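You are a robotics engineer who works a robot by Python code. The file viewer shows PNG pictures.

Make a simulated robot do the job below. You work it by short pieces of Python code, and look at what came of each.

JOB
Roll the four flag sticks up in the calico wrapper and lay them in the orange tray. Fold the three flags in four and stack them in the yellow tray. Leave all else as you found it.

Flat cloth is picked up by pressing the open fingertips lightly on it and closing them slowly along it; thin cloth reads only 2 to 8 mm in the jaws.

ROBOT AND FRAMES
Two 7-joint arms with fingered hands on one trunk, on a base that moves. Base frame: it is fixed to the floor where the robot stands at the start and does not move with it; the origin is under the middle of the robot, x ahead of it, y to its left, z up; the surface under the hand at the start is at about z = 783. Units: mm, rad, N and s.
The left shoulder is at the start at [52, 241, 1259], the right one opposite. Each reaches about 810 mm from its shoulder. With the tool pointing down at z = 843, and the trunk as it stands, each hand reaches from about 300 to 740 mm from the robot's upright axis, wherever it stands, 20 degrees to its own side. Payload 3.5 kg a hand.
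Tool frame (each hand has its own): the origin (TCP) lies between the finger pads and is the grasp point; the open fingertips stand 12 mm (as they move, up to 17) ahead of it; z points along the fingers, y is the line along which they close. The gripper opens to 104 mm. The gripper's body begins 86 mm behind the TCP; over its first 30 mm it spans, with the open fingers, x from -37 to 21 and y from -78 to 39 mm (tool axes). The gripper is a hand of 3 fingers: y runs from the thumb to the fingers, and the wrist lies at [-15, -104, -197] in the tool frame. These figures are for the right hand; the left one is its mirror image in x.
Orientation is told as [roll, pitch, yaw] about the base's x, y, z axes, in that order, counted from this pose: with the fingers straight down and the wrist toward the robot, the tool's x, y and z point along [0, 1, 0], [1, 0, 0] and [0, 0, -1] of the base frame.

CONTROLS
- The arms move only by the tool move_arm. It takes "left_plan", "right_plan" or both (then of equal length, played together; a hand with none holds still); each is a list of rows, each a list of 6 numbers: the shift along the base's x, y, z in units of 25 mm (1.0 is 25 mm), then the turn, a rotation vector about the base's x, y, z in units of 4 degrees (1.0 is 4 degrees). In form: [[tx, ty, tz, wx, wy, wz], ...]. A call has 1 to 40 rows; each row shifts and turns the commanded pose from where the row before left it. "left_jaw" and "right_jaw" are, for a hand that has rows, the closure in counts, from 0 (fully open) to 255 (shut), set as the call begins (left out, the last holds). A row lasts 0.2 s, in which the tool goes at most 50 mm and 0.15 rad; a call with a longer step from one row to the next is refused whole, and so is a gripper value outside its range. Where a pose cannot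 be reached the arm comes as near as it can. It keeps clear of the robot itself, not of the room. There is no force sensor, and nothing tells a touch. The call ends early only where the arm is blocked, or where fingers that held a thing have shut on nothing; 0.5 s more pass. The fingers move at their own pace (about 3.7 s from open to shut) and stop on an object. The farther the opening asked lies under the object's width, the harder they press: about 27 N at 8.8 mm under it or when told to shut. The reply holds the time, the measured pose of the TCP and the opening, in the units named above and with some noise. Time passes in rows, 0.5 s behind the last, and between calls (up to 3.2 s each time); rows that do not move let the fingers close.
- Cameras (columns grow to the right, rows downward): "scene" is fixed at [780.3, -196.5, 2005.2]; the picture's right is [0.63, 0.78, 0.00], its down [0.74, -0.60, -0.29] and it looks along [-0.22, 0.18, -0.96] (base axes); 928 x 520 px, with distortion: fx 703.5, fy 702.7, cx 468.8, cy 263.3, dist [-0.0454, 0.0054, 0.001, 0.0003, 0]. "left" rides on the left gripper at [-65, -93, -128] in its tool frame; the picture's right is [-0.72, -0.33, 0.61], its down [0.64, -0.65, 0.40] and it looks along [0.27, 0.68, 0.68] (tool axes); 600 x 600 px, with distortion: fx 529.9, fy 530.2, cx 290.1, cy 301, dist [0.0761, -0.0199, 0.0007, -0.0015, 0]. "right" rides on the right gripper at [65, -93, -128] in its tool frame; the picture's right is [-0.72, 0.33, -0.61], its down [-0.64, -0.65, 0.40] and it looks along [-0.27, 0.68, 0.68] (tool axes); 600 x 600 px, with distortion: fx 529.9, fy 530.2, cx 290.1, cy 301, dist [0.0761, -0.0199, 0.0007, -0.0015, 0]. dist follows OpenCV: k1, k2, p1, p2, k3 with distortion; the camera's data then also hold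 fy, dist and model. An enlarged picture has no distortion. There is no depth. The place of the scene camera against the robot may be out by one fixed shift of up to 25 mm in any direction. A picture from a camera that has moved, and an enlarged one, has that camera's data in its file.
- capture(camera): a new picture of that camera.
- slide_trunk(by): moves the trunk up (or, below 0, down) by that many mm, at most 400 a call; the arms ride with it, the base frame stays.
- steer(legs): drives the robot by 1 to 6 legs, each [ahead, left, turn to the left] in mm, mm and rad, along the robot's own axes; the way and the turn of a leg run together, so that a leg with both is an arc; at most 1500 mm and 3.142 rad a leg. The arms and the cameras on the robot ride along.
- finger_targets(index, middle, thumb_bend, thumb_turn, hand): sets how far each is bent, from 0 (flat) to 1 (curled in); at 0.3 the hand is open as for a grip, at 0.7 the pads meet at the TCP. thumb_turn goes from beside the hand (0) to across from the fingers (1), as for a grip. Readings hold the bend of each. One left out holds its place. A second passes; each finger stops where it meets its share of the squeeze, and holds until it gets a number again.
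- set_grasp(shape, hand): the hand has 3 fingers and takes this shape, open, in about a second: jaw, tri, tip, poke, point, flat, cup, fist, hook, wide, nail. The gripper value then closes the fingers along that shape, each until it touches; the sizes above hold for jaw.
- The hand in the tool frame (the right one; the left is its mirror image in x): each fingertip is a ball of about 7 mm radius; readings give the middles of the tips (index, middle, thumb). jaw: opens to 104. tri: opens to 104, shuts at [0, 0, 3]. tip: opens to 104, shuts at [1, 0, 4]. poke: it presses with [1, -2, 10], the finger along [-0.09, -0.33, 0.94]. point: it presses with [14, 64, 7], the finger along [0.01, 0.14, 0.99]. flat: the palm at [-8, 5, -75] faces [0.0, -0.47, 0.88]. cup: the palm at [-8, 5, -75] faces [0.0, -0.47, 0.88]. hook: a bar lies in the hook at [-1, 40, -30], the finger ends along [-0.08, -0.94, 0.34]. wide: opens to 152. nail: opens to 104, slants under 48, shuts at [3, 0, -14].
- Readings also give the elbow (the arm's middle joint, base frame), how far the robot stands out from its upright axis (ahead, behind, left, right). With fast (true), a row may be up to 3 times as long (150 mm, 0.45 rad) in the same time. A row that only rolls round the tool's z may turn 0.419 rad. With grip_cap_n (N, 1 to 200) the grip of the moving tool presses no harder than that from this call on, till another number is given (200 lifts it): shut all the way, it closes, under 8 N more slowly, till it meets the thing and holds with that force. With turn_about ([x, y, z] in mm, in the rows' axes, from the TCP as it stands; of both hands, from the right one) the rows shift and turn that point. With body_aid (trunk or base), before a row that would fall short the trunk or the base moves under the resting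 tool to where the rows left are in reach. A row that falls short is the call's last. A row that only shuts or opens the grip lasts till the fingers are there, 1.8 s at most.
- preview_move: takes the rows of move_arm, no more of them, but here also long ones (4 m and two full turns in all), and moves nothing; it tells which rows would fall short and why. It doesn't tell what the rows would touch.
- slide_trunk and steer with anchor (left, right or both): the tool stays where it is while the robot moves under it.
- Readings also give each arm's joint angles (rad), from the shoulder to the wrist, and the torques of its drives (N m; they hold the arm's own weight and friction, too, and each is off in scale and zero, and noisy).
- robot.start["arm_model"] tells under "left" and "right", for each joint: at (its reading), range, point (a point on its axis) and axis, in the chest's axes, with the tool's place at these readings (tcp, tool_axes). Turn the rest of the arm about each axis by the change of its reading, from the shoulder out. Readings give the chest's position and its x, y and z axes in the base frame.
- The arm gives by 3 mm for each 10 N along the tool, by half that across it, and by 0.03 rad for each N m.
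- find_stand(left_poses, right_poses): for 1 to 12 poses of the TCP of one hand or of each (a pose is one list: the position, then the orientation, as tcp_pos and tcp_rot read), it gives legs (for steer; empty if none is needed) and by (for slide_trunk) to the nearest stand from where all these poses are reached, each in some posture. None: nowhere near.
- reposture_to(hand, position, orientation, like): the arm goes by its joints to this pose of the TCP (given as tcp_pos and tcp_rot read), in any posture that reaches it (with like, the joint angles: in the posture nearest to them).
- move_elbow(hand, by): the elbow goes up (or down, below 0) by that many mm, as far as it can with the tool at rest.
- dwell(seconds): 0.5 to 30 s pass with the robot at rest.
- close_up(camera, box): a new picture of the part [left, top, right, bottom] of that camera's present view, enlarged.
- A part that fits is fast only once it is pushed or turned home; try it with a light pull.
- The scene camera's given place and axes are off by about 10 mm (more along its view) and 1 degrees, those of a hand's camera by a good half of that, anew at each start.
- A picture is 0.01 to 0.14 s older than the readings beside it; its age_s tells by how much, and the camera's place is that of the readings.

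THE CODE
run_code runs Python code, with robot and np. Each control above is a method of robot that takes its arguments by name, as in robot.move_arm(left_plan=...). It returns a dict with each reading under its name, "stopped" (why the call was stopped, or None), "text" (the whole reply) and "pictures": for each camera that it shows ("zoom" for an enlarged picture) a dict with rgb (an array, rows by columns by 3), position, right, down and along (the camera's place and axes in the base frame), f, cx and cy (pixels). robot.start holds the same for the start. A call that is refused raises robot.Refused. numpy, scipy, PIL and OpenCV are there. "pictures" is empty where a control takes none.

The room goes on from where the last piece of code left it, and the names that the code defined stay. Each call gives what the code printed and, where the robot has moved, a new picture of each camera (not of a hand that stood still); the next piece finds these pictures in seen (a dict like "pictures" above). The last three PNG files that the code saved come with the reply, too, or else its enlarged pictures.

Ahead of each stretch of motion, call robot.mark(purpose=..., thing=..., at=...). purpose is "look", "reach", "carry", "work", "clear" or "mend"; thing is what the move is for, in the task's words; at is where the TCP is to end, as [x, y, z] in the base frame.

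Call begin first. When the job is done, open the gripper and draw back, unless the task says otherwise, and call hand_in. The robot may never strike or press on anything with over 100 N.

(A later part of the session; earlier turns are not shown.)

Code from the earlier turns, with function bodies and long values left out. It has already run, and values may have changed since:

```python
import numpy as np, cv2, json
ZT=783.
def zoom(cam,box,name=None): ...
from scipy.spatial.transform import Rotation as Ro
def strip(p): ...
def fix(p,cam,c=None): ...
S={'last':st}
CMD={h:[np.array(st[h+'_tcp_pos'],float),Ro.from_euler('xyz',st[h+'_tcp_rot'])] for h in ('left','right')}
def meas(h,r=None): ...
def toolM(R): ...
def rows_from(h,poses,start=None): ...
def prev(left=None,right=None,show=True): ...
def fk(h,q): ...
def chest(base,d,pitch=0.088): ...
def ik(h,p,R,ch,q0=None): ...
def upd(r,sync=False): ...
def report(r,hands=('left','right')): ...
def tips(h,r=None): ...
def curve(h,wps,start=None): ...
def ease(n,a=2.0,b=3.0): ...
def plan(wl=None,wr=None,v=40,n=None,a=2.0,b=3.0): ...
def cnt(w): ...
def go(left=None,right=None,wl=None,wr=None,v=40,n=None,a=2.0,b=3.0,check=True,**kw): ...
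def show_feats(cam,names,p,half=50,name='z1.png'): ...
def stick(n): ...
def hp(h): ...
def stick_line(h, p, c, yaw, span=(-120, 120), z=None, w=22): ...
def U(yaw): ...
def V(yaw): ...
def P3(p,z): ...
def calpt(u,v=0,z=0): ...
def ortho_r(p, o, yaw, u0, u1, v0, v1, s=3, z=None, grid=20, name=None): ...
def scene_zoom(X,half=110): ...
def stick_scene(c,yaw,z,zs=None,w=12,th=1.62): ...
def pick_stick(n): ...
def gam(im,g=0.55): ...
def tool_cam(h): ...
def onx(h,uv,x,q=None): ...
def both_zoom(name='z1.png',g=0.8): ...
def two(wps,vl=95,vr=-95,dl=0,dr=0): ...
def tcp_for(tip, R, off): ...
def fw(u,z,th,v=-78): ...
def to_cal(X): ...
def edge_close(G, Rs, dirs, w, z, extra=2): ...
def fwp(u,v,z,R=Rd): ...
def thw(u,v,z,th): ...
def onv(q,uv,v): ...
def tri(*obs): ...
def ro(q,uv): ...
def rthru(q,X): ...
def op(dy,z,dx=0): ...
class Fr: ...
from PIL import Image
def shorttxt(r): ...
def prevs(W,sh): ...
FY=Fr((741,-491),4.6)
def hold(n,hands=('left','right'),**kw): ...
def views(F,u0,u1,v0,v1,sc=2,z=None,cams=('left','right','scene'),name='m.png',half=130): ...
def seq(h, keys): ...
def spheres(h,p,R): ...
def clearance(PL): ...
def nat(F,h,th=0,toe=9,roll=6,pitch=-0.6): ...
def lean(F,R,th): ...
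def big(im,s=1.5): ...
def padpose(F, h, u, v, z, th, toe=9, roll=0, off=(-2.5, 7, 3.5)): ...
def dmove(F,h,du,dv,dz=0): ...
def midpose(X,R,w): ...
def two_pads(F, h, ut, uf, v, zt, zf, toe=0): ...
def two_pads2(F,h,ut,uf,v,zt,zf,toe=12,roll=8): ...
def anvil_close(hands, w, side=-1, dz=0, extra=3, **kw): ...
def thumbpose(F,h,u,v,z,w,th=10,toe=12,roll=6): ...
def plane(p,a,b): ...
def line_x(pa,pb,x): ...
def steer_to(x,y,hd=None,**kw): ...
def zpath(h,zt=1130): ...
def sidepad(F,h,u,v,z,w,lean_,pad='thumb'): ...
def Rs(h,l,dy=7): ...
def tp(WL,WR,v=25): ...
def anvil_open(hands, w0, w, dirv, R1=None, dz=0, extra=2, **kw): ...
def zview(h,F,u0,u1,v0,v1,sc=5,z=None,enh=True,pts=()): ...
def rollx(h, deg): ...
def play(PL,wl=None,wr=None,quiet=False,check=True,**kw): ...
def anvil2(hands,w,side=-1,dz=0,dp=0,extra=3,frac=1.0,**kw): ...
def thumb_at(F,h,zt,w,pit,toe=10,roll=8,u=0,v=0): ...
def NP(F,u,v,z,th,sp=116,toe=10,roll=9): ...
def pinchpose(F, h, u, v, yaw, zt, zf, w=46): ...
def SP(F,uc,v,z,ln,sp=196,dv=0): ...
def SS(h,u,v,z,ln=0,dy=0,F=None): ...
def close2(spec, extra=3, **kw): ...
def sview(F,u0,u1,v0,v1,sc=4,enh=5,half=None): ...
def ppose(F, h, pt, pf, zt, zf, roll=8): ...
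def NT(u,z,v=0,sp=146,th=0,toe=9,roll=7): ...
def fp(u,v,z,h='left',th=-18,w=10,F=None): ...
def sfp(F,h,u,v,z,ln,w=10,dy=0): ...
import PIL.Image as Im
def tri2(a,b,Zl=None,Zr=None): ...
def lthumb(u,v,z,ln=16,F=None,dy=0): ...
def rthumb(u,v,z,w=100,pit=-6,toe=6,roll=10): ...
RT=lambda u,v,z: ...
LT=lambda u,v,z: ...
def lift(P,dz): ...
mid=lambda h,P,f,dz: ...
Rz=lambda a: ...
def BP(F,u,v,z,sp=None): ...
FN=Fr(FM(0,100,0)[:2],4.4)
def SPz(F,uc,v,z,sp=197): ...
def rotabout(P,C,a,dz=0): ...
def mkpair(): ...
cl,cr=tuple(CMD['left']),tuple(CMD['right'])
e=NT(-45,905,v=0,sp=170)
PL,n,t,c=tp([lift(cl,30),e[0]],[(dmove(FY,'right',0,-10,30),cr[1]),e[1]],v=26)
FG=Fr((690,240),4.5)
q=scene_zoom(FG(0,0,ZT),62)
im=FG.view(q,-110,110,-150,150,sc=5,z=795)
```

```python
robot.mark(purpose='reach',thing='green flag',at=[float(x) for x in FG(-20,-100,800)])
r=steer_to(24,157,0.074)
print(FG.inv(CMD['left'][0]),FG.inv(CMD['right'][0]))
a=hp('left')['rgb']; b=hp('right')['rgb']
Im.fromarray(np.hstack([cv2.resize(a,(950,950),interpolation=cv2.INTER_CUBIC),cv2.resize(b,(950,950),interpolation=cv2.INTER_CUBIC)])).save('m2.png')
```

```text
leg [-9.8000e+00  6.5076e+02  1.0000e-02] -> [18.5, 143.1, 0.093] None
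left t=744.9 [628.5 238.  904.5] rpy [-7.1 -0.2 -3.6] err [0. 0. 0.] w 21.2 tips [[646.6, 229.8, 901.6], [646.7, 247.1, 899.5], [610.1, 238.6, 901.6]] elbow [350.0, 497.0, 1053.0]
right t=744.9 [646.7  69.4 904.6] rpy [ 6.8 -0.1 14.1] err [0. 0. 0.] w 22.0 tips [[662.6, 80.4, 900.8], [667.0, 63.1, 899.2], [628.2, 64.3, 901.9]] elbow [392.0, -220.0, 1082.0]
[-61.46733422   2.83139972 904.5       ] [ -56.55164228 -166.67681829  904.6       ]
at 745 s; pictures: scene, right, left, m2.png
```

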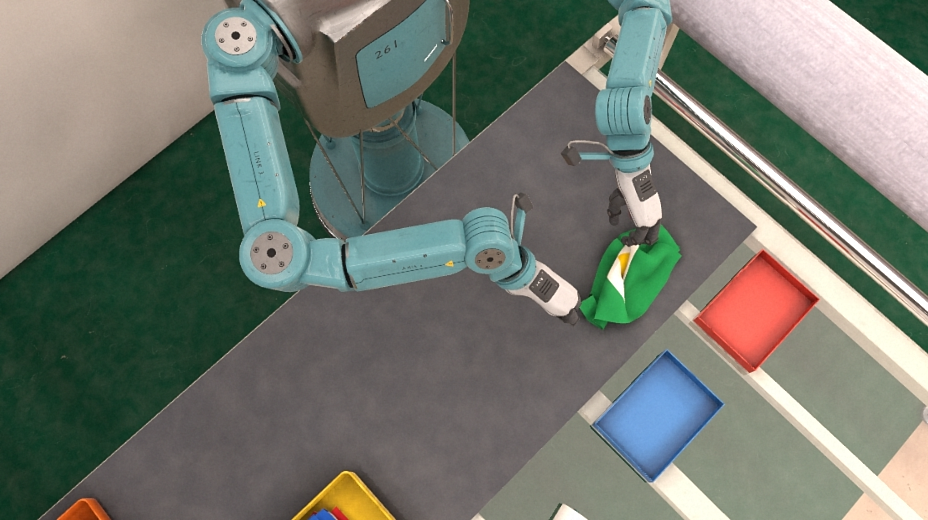

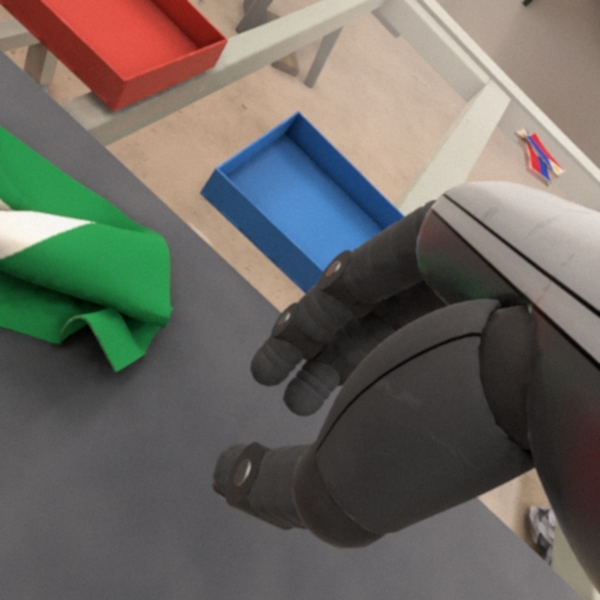

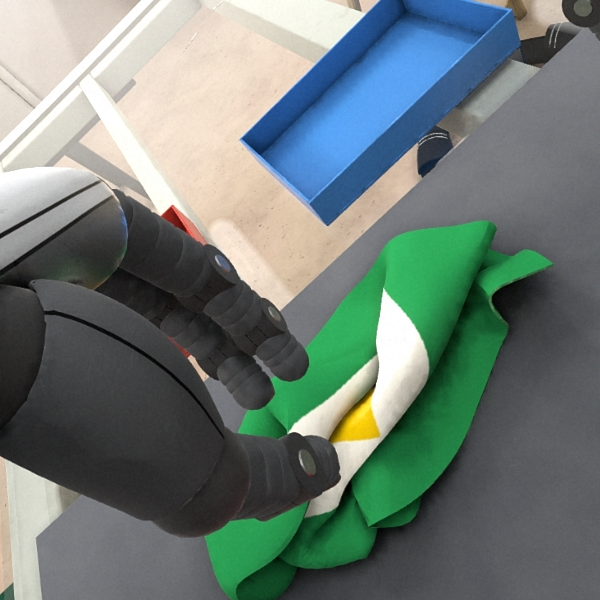

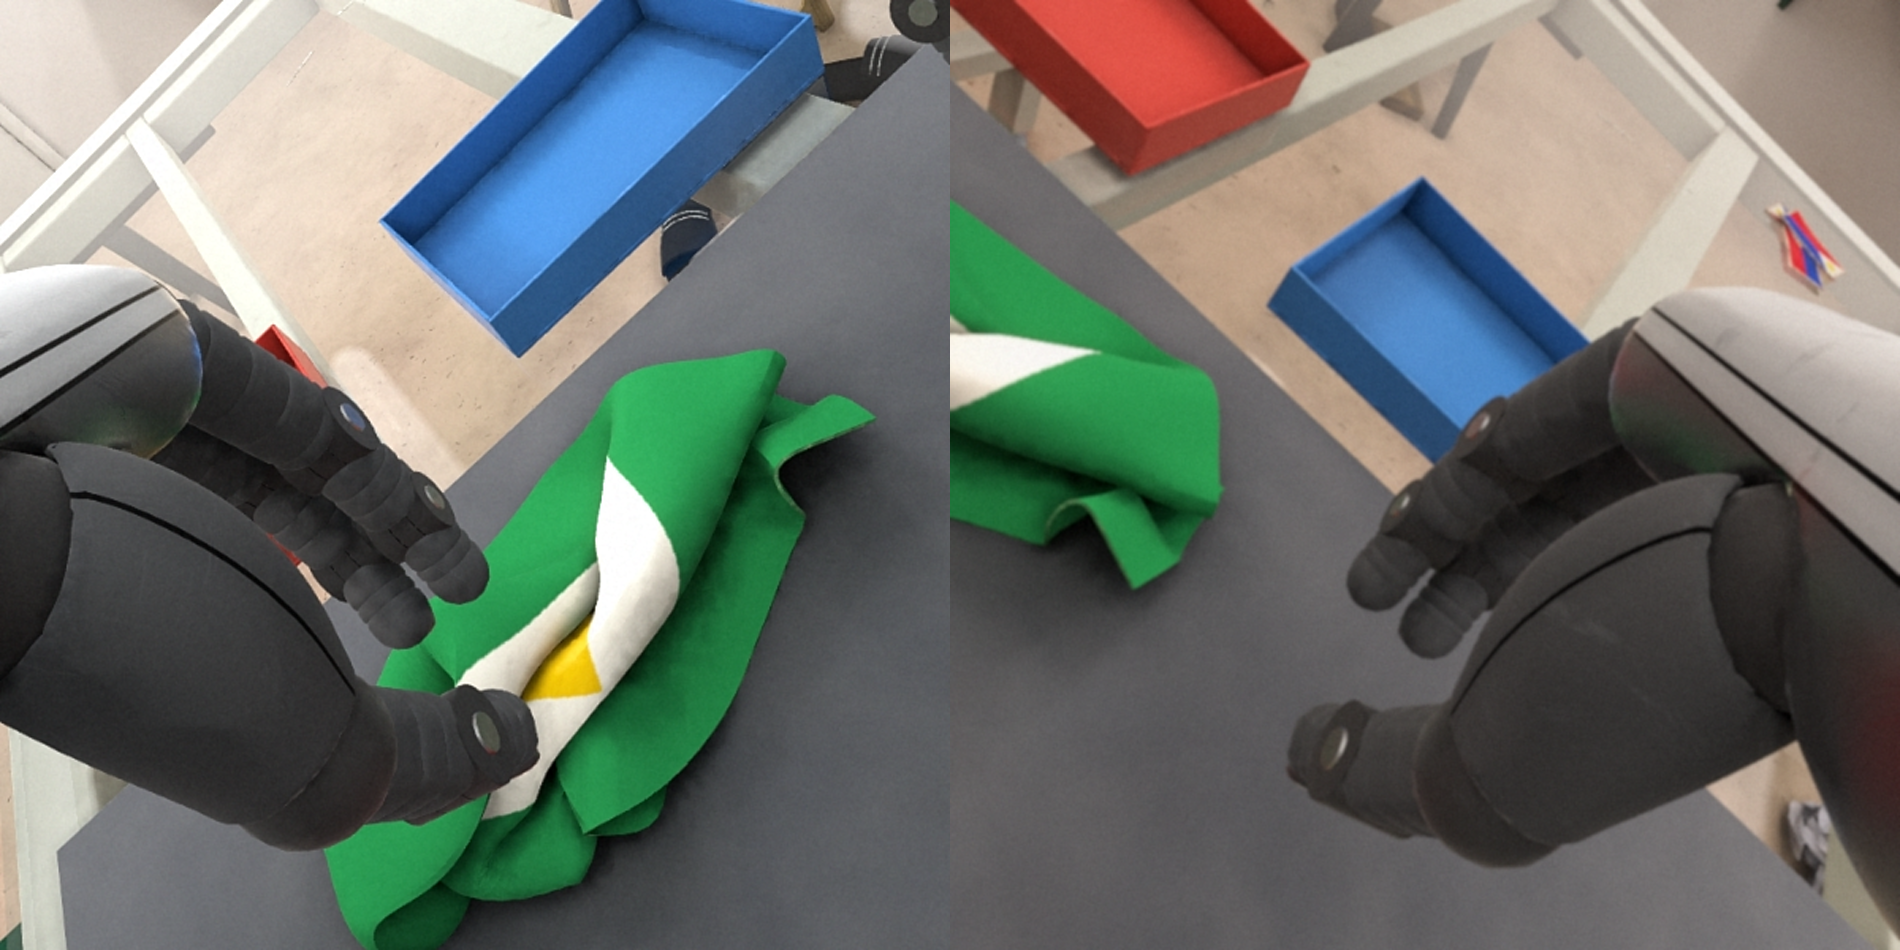

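```python
ZL=fix(zoom('left',[440,200,590,350]),'left'); ZR=fix(zoom('right',[40,260,190,410]),'right')
Im.fromarray(np.hstack([gam(ZL['rgb'],0.7),gam(ZR['rgb'],0.7)])).resize((1800,900),Image.LANCZOS if 'Image' in globals() else Im.LANCZOS).save('m2.png')
pL=fix(hp('left'),'left'); pR=fix(hp('right'),'right')
for n,a,b in [('P',(553,264),(118,372)),('ridge',(491,293),(85,313)),('foot',(508,327),(60,344)),('Stop',(492,222),(168,322)),('tip',(385,288),(96,222)),('bluebox',(329,226),(201,192))]:
    X,e=tri2(a,b,pL,pR); print(n,FG.inv(X).round(1),round(e,1))
```

```text
P [ -29.  -114.6  807.9] 1.3
ridge [-23.1 -84.8 816. ] 0.6
foot [-27.  -83.3 786.5] 1.5
Stop [   7.  -113.7  814.3] 1.7
tip [ 17.8 -52.2 820. ] 1.2
bluebox [128.7 -59.7 781.2] 0.0
at 745 s; pictures: m2.png
```

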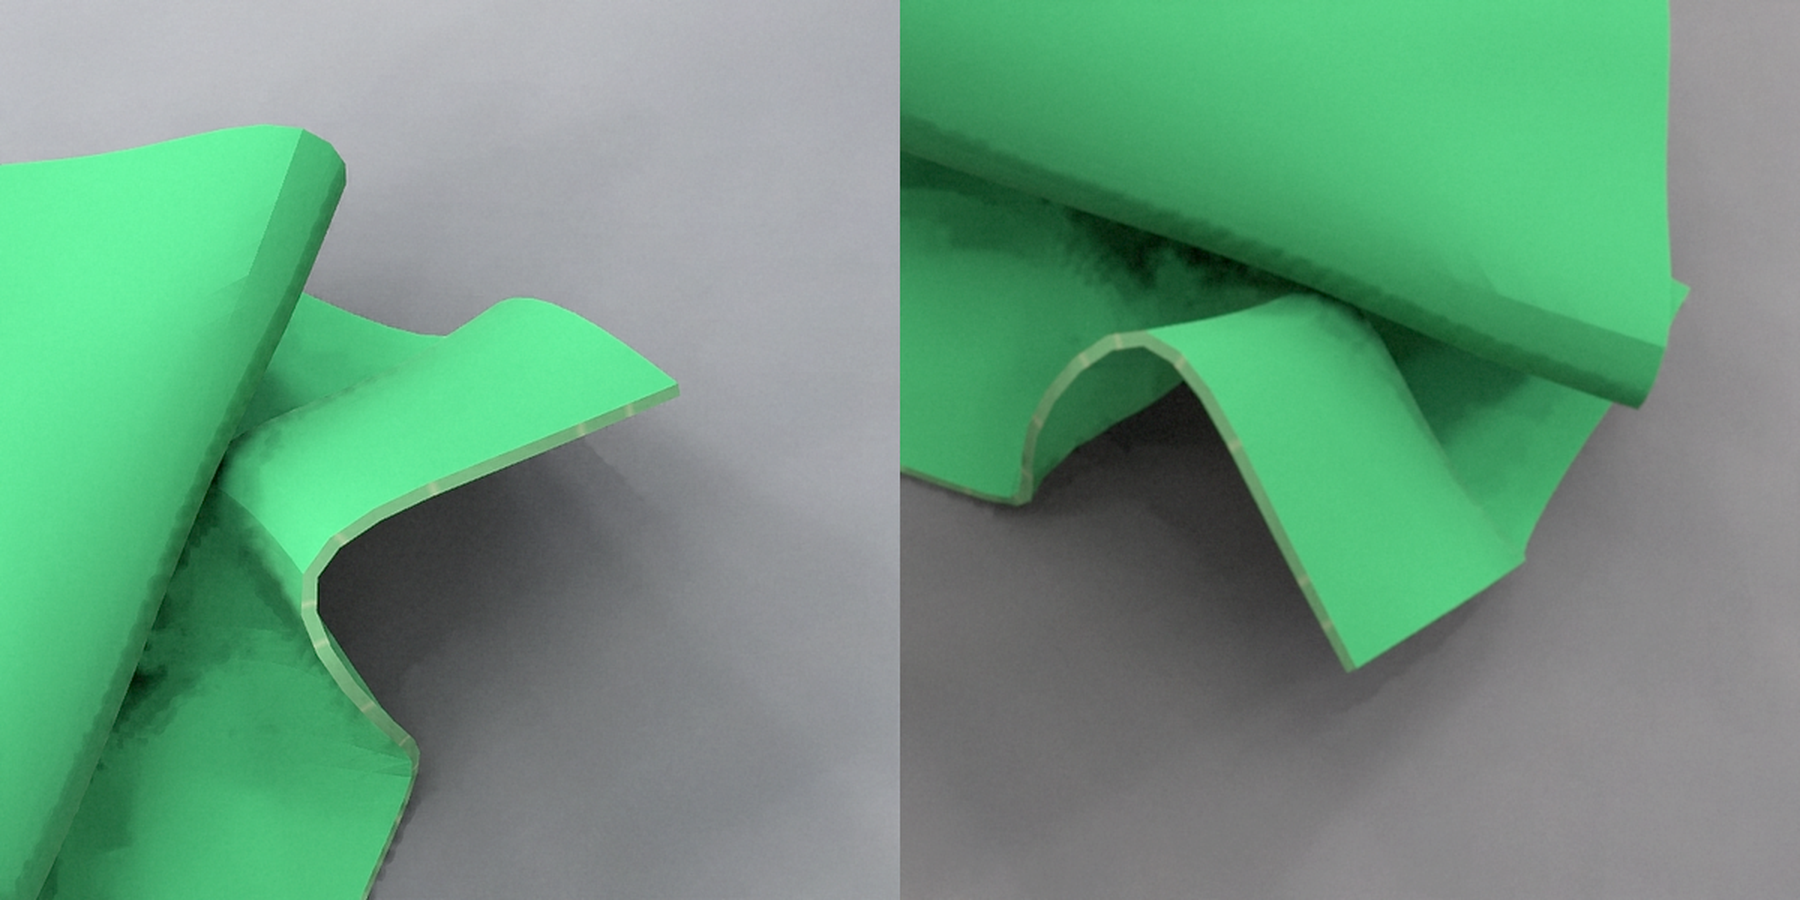

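```python
PQ,wq=ppose(FG,'left',(22,58),(68,66),792,789,roll=4); PP,wp=ppose(FG,'right',(-54,-103),(-1,-109),795,793.5,roll=4)
print(wq,wp,PQ[0],PP[0])
PL=plan([lift(PQ,50),PQ],[lift(PP,50),PP],v=30)
print(prev(PL['left'],PL['right'],show=False)['text']); print(clearance(PL))
print({k:v for k,v in S['last'].items() if 'trunk' in k or 'chest' in k or 'stands' in k or 'ahead' in k})
```

```text
30.876205218153707 37.691953402799555 [730.17766478 300.07860125 794.52290479] [670.00738007 137.35548887 798.27534467]
every row is in reach
left fingertips at the last pose, as now bent (base frame): [[748.0, 294.0, 790.0], [748.0, 311.0, 789.0], [711.0, 299.0, 792.0]]
right fingertips at the last pose, as now bent (base frame): [[687.0, 147.0, 795.0], [690.0, 130.0, 794.0], [651.0, 134.0, 796.0]]
[54, 45, 38, 39, 48, 56, 55, 55, 55]
{'trunk travel left (down, up)': [-235.0, 519.0], 'stands out': [680.0, 240.0, 400.0, 460.0], 'chest position': [81.8, 146.6, 1140.7], 'chest axes': [[0.9785, 0.0903, -0.1857], [-0.0918, 0.9958, 0.0003], [0.1849, 0.0167, 0.9826]]}
at 745 s; pictures: scene
```

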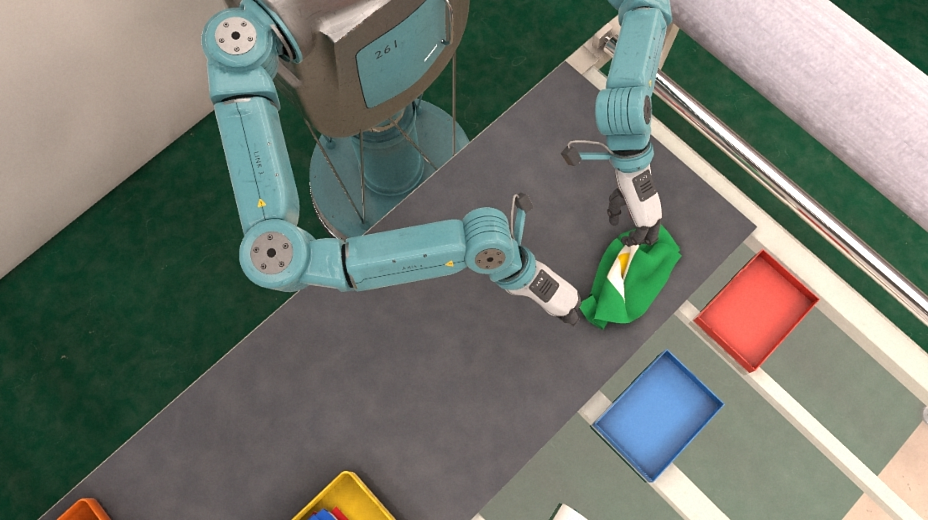

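```python
HL=(PQ[0]+FG(-8,42,62)-FG(0,0,0),PQ[1]); HR=(PP[0]+FG(0,-8,50)-FG(0,0,0),PP[1])
r=go(left=[(FG(0,70,895),PQ[1]),HL],right=[HR],wl=32,wr=38,v=28)
ims=[zview('left',FG,-30,90,0,130,sc=6,z=786,enh=False)]
a=zoom('left',[260,200,560,500])['rgb']
Im.fromarray(np.hstack([gam(ims[0],0.8),cv2.resize(gam(a,0.75),(ims[0].shape[0],)*2,interpolation=cv2.INTER_CUBIC)])).save('m2.png')
```

```text
left t=747.8 [719.2 340.7 856.6] rpy [-3.9  2.2  0.7] err [ 0.3 -0.6  0.1] w 29.8 tips [[741.9, 334.9, 852.1], [741.4, 351.3, 850.7], [694.9, 339.6, 854.7]] elbow [361.0, 468.0, 1058.0]
right t=747.8 [670.4 129.5 848.7] rpy [ 4.   0.6 10.1] err [-0.2  0.1  0.4] w 35.8 tips [[695.1, 140.4, 844.6], [698.4, 123.7, 843.8], [644.1, 124.6, 845.7]] elbow [411.0, -143.0, 1057.0]
at 748 s; pictures: scene, right, left, m2.png
```

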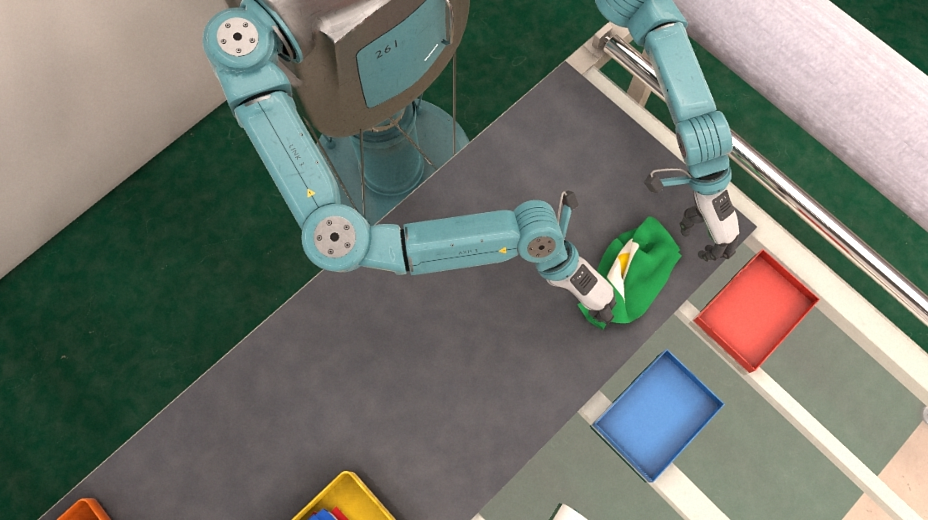

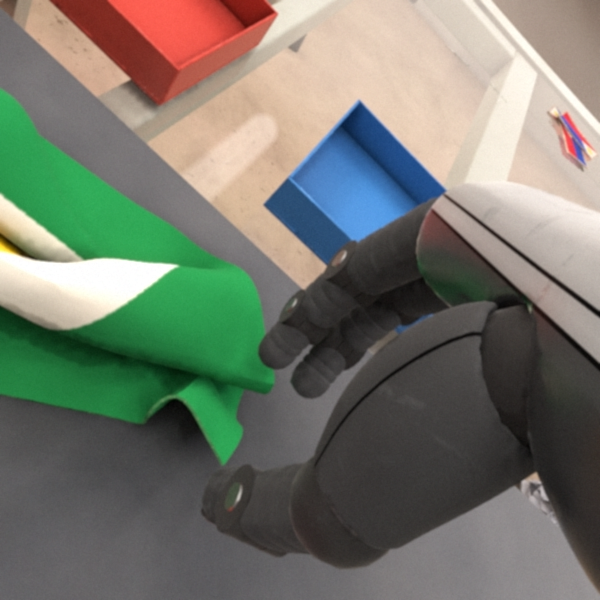

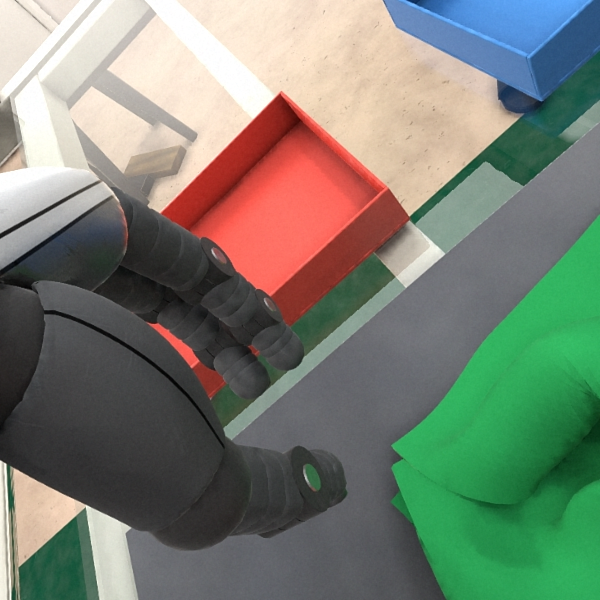

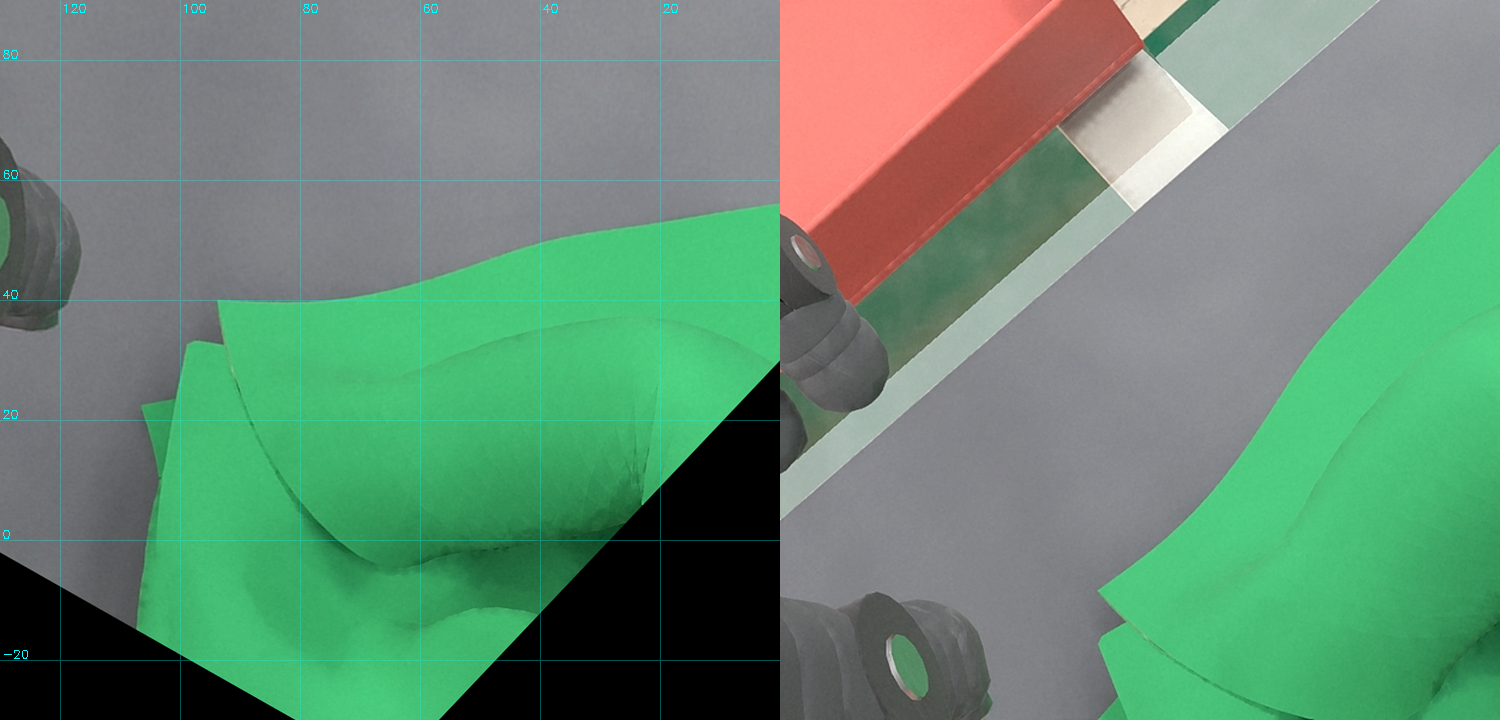

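```python
PQ,wq=ppose(FG,'left',(24,60),(69,67),793,789,roll=2); PP,wp=ppose(FG,'right',(-53,-102),(-1,-109),795,793.5,roll=3)
PL,n,t,c=tp([lift(PQ,40),lift(PQ,12),PQ],[lift(PP,32),lift(PP,12),PP],v=16); print(n,t,c)
r=play(PL)
for h in ('left','right'): print(r[h+'_fingertips'],[FG.inv(t).round(1) for t in tips(h)])
```

```text
9 OK 54
left t=750.1 [731.8 300.9 796.5] rpy [-2.3  3.9 -0.5] err [ 0.3 -0.7  1.7] w 30.4 tips [[753.4, 294.1, 790.9], [754.0, 311.2, 790.3], [707.5, 300.4, 795.3]] elbow [371.0, 365.0, 1061.0]
right t=750.1 [670.6 138.1 799.1] rpy [3.2 0.6 9.1] err [0.  0.1 0.9] w 35.8 tips [[695.5, 148.5, 794.9], [698.5, 131.8, 794.3], [644.2, 133.7, 796.1]] elbow [407.0, -125.0, 1036.0]
[[-6.4, 22.0, 4.4], [10.7, 22.5, 4.3], [-0.6, -24.2, 2.9]] [array([ 67.5,  49. , 790.9]), array([ 69.4,  66. , 790.3]), array([ 22.1,  58.8, 795.3])]
[[6.1, 26.3, 4.3], [-10.9, 26.6, 3.9], [-0.4, -26.7, 3.2]] [array([ -1.7, -91.6, 794.9]), array([  -0. , -108.6,  794.3]), array([ -54. , -102.4,  796.1])]
at 750 s; pictures: scene, right, left
```

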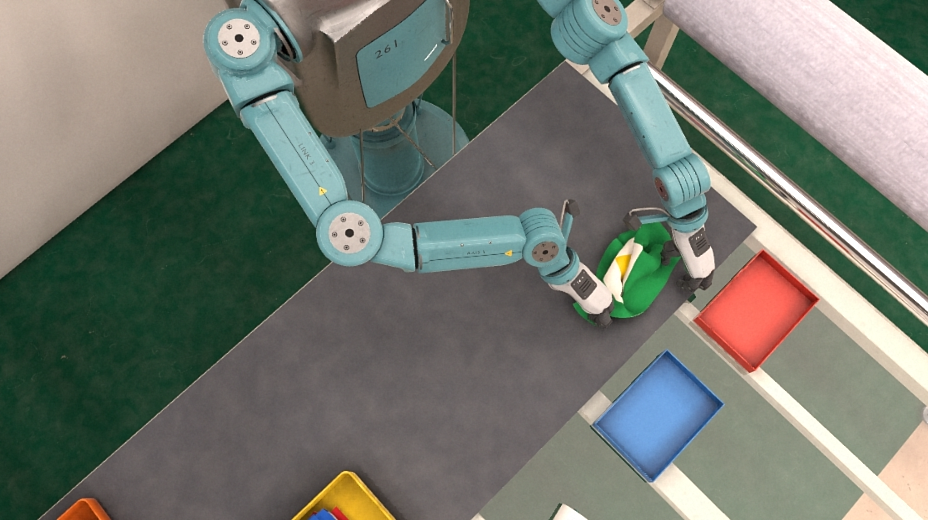

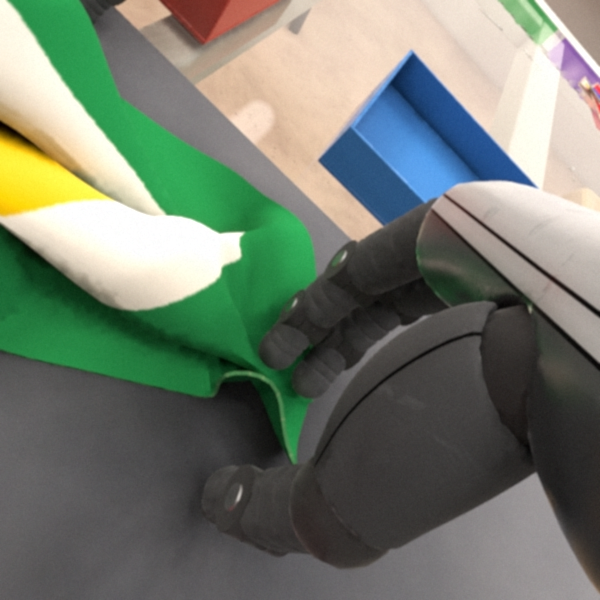

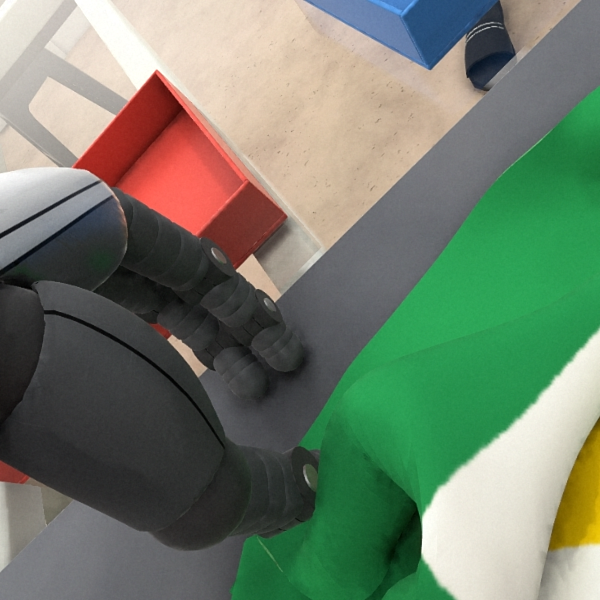

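```python
r=close2({'left':(31,-1,0,0,2),'right':(37,1,0,0,0)},grip_cap_n=12)
for h in ('left','right'): print(r[h+'_fingertips'],[FG.inv(t).round(1) for t in tips(h)])
robot.mark(purpose='work',thing='green flag: lift and spread',at=[float(x) for x in CMD['right'][0]+[0,0,50]])
r=go(left=[(dmove(FG,'left',0,6,55),CMD['left'][1])],right=[(dmove(FG,'right',-18,-18,50),CMD['right'][1])],v=15)
```

```text
left t=752.5 [718.6 301.2 795.5] rpy [-2.2  6.  -0.6] err [ 0.6 -0.5  0.7] w 0.0 tips [[718.7, 293.1, 790.7], [718.3, 311.8, 791.9], [717.7, 301.7, 793.0]] elbow [370.0, 397.0, 1053.1]
right t=752.5 [686.7 140.4 799.9] rpy [3.3 0.5 9.1] err [-0.2 -0.1  1.7] w 0.0 tips [[690.9, 146.7, 794.8], [693.2, 130.0, 794.6], [678.2, 138.5, 795.5]] elbow [409.0, -111.0, 1038.0]
[[-7.9, 0.7, 5.1], [10.7, 0.0, 3.2], [0.6, -0.6, 2.6]] [array([ 32.8,  50.7, 790.7]), array([ 33.9,  69.3, 791.9]), array([ 32.5,  59.3, 793. ])]
[[5.2, 5.2, 5.4], [-11.6, 4.8, 4.6], [-0.8, -8.7, 4.4]] [array([ -6.4, -93.1, 794.8]), array([  -5.5, -109.9,  794.6]), array([ -19.8, -100.3,  795.5])]
left t=754.4 [718.  307.5 849.8] rpy [-2.2  6.  -0.6] err [ 0.5 -0.2 -0. ] w 0.0 tips [[717.5, 301.5, 847.1], [721.2, 318.6, 845.8], [712.2, 310.9, 848.2]] elbow [373.0, 428.0, 1072.0]
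right t=754.4 [670.5 121.3 848.7] rpy [3.2 0.6 9.1] err [0.2 0.1 0.5] w 0.0 tips [[674.7, 127.5, 843.5], [677.0, 110.9, 843.4], [662.0, 119.4, 844.3]] elbow [410.0, -147.0, 1057.0]
at 755 s; pictures: scene, right, left
```

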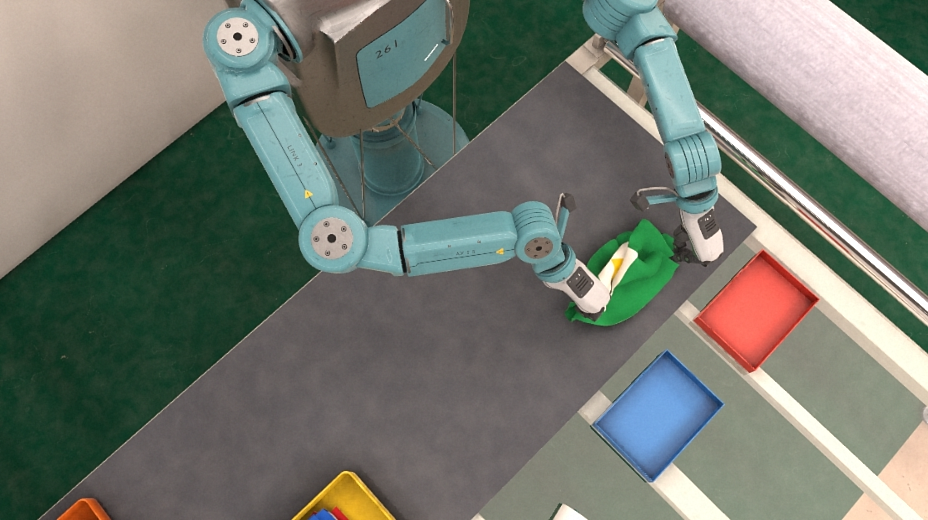

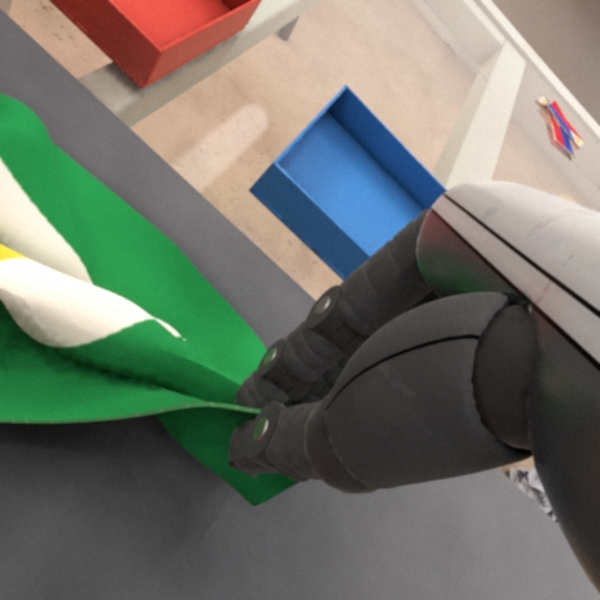

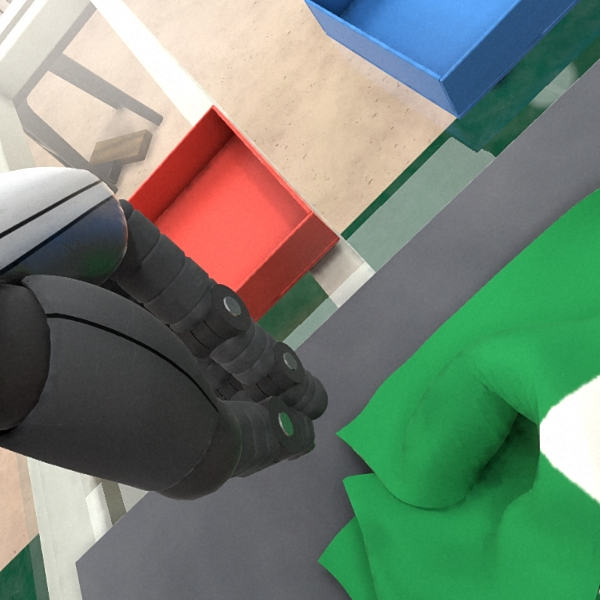

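```python
ims=[zview('left',FG,-50,80,-20,120,sc=6,z=790,enh=False)]
q=scene_zoom(FG(0,40,ZT),50); ims.append(FG.view(q,-50,80,-20,120,sc=6,z=790))
Im.fromarray(np.hstack([gam(i,0.8) for i in ims])).save('m2.png')
print(FG.inv(hp('left')['position']))
```

```text
[-50.05265224  12.76644051 989.4       ]
at 755 s; pictures: m2.png
```

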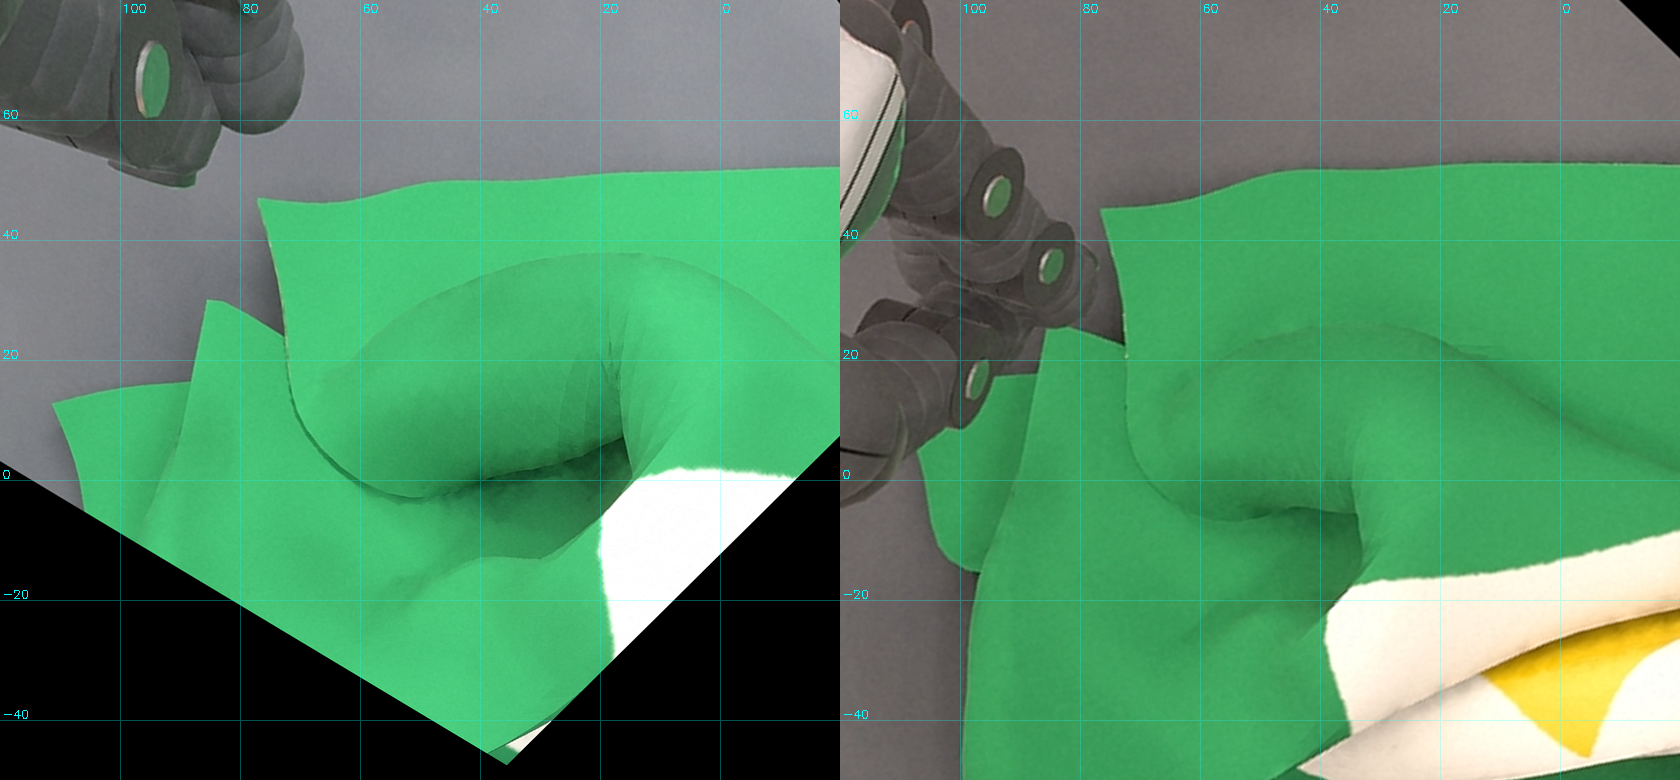

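```python
PQ,wq=ppose(FG,'left',(2,44),(47,53),793,788.6,roll=1); print(wq)
robot.mark(purpose='mend',thing='green flag: far corner',at=[float(x) for x in PQ[0]])
PLl=plan([lift(PQ,48),lift(PQ,15),PQ],None,v=11)['left']; print(len(PLl))
r=play({'left':PLl},wl=34)
print(r['left_fingertips'],[FG.inv(t).round(1) for t in tips('left')])
```

```text
30.053338819890925
10
left t=757.3 [712.5 284.2 797.4] rpy [-0.9  4.5  2. ] err [ 1.5 -0.6  2.9] w 33.8 tips [[735.5, 278.8, 791.4], [734.6, 296.2, 791.5], [687.8, 283.4, 796.7]] elbow [368.0, 404.0, 1047.0]
[[-6.1, 23.2, 4.3], [11.3, 22.9, 3.9], [0.1, -24.6, 2.6]] [array([ 48.4,  35.1, 791.4]), array([ 48.9,  52.5, 791.5]), array([  1.2,  43.4, 796.7])]
at 757 s; pictures: scene, left
```

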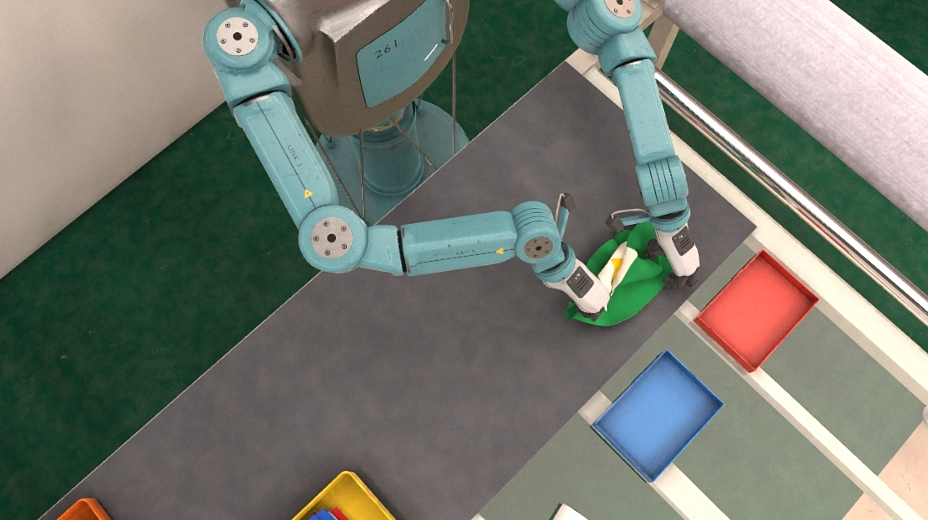

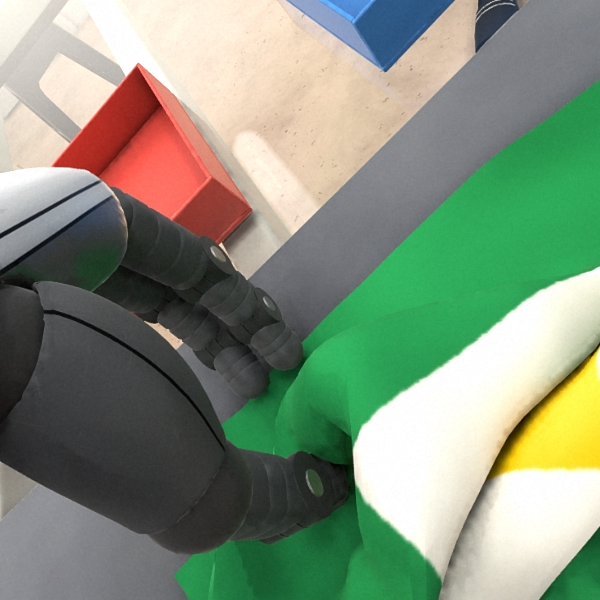

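```python
r=close2({'left':(34,-0.4,2.0,4,6)})
print(r['left_fingertips'],[FG.inv(t).round(1) for t in tips('left')])
robot.mark(purpose='work',thing='green flag: lift and spread',at=[float(x) for x in CMD['left'][0]+[0,0,55]])
r=go(left=[(dmove(FG,'left',5,12,60),CMD['left'][1])],v=16)
```

```text
left t=759.5 [706.3 283.3 798. ] rpy [-1.1 10.6  1.9] err [ 1.3 -1.3  1.5] w 0.0 tips [[710.7, 277.6, 792.6], [707.9, 294.7, 791.9], [698.4, 282.8, 795.2]] elbow [372.0, 363.0, 1063.0]
[[-5.8, 5.1, 4.6], [11.4, 3.1, 5.4], [-0.2, -7.3, 4.2]] [array([ 23.6,  35.8, 792.6]), array([ 22.2,  53.1, 791.9]), array([ 11.7,  42. , 795.2])]
left t=761.3 [709.8 296.9 856.7] rpy [-1.  10.7  1.9] err [ 0.7 -0.1  0.2] w 0.0 tips [[714.2, 291.2, 851.3], [711.6, 308.2, 851.5], [701.9, 296.4, 853.9]] elbow [377.0, 399.0, 1082.0]
at 761 s; pictures: scene, left
```

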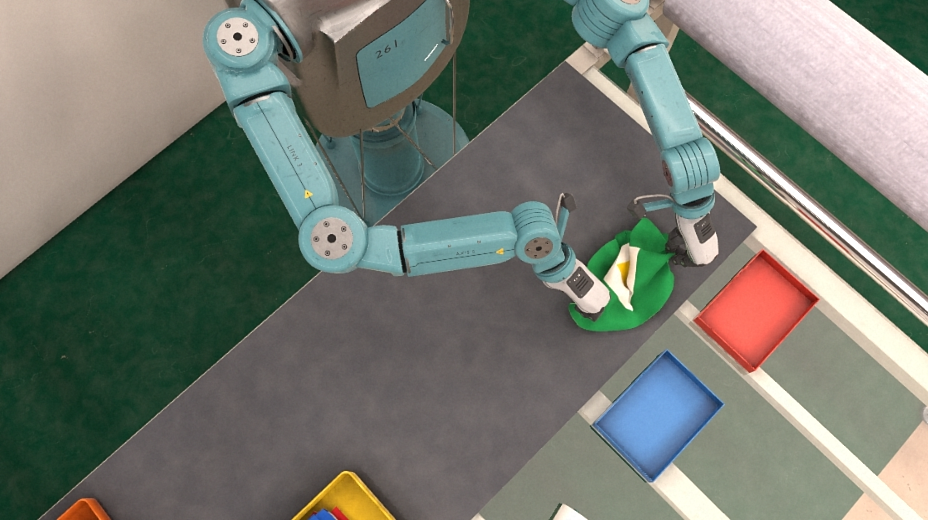

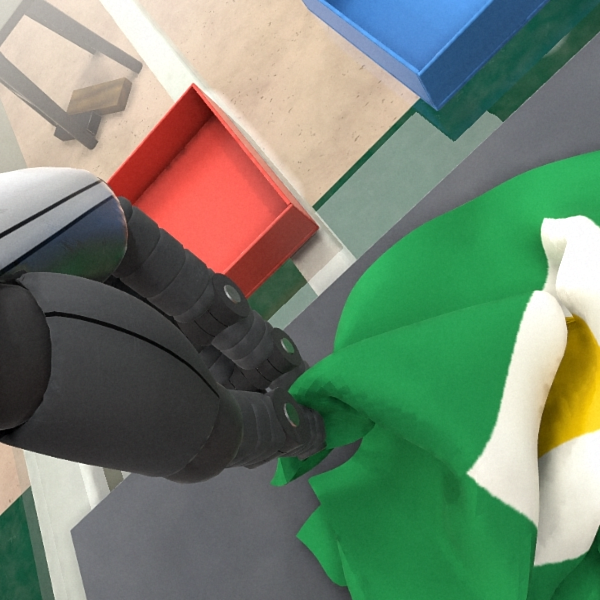

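```python
Rl0,Rr0=CMD['left'][1],CMD['right'][1]
RlG=nat(FG,'left',0,4,3,0); RrG=FG.side('right',0,0)
def slerp(A,B,f): return Ro.from_rotvec((B*A.inv()).as_rotvec()*f)*A
WL=[(FG(5,62,940),slerp(Rl0,RlG,0.5)),(FG(-60,78,1020),RlG),(FG(-120,88,1060),RlG)]
WR=[(FG(-30,-140,935),slerp(Rr0,RrG,0.3)),(FG(-75,-165,1025),slerp(Rr0,RrG,0.7)),(FG(-120,-180,1075),RrG)]
PL,n,t,c=tp(WL,WR,v=26); print(n,t,c)
robot.mark(purpose='work',thing='green flag: lift and spread',at=[float(x) for x in WR[-1][0]])
if t=='OK': r=play(PL)
```

```text
22 OK 60
left t=766.0 [ 564.4  318.  1059.3] rpy [-3.1  0.2  0.6] err [ 0.9 -0.3 -0.7] w 0.0 tips [[569.5, 312.0, 1055.0], [567.4, 329.1, 1054.2], [557.1, 317.5, 1055.1]] elbow [328.0, 562.0, 1144.0]
right t=766.0 [ 584.9   50.9 1075.6] rpy [-0.2  0.  94.4] err [ 0.4 -0.2  0.6] w 0.0 tips [[579.3, 56.2, 1070.7], [595.0, 56.2, 1070.1], [585.1, 42.2, 1070.2]] elbow [404.0, -203.0, 1152.0]
at 766 s; pictures: scene, right, left
```

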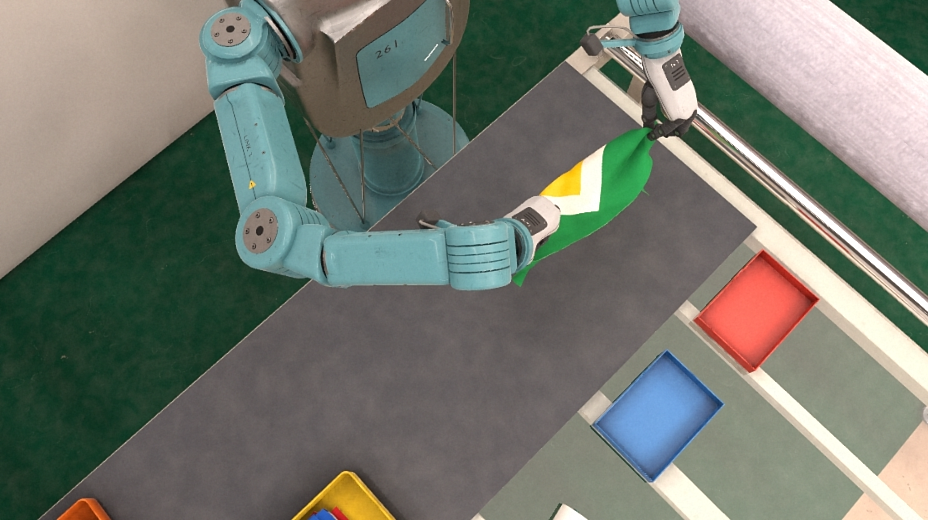

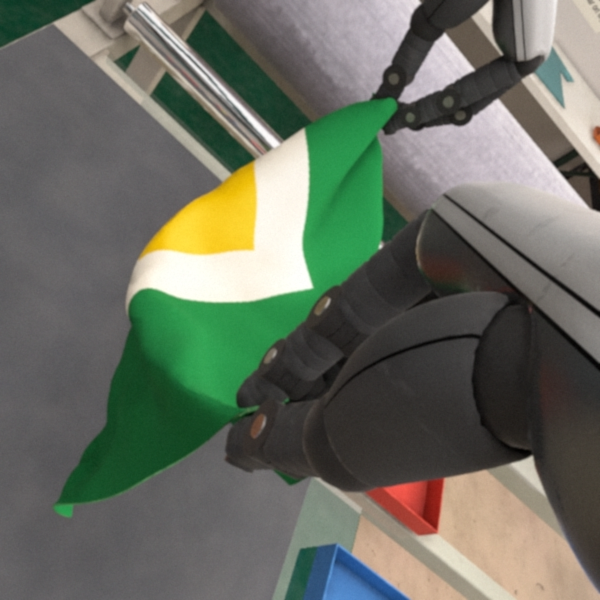

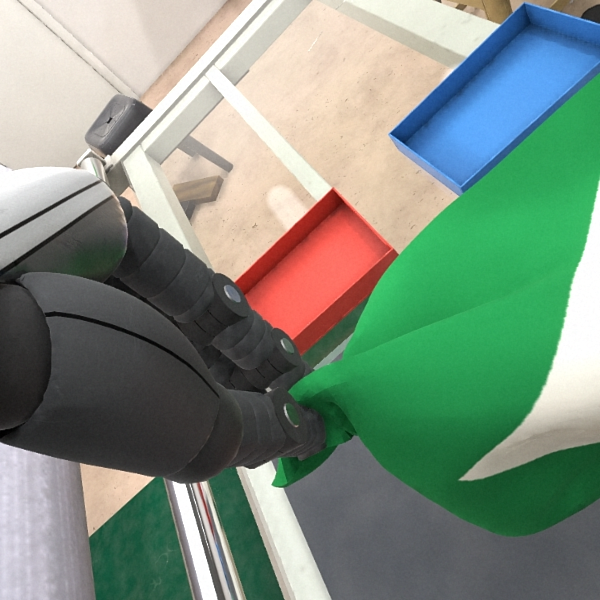

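```python
WL=[(FG(-205,95,1040),RlG)]; WR=[(FG(-195,-187,1075),RrG)]
PL,n,t,c=tp(WL,WR,v=24); print(n,t,c)
if t=='OK':
    r=play(PL)
    r=steer_to(42,-70,0.075)
    print(FN.inv(CMD['left'][0]),FN.inv(CMD['right'][0]))
```

```text
7 OK 169
left t=770.2 [ 478.7  318.6 1039.8] rpy [-3.1  0.2  0.6] err [ 0.5 -0.  -0.2] w 0.0 tips [[483.8, 312.6, 1035.5], [481.7, 329.7, 1034.7], [471.4, 318.1, 1035.6]] elbow [302.0, 594.0, 1134.0]
right t=770.2 [ 510.6   37.8 1075.3] rpy [-0.2  0.  94.3] err [ 0.3 -0.5  0.3] w 0.0 tips [[505.0, 43.1, 1070.4], [520.7, 43.1, 1069.8], [510.8, 29.1, 1069.9]] elbow [378.0, -255.0, 1137.0]
leg [ 3.6700e+00 -2.1477e+02 -2.0000e-02] -> [35.8, -73.6, 0.073] None
left t=772.3 [ 503.4   93.3 1040. ] rpy [-3.1  0.2 -0.5] err [0. 0. 0.] w 0.0 tips [[508.4, 87.2, 1035.7], [506.6, 104.3, 1034.9], [496.1, 92.9, 1035.8]] elbow [333.0, 372.0, 1134.0]
right t=772.3 [ 530.  -187.8 1075.3] rpy [-0.2  0.  93.2] err [0. 0. 0.] w 0.0 tips [[524.5, -182.4, 1070.4], [540.2, -182.7, 1069.8], [530.0, -196.5, 1069.9]] elbow [392.0, -478.0, 1137.0]
[  48.0255321   100.10784328 1040.        ] [  52.98141651 -182.20441152 1075.3       ]
at 772 s; pictures: scene, right, left
```

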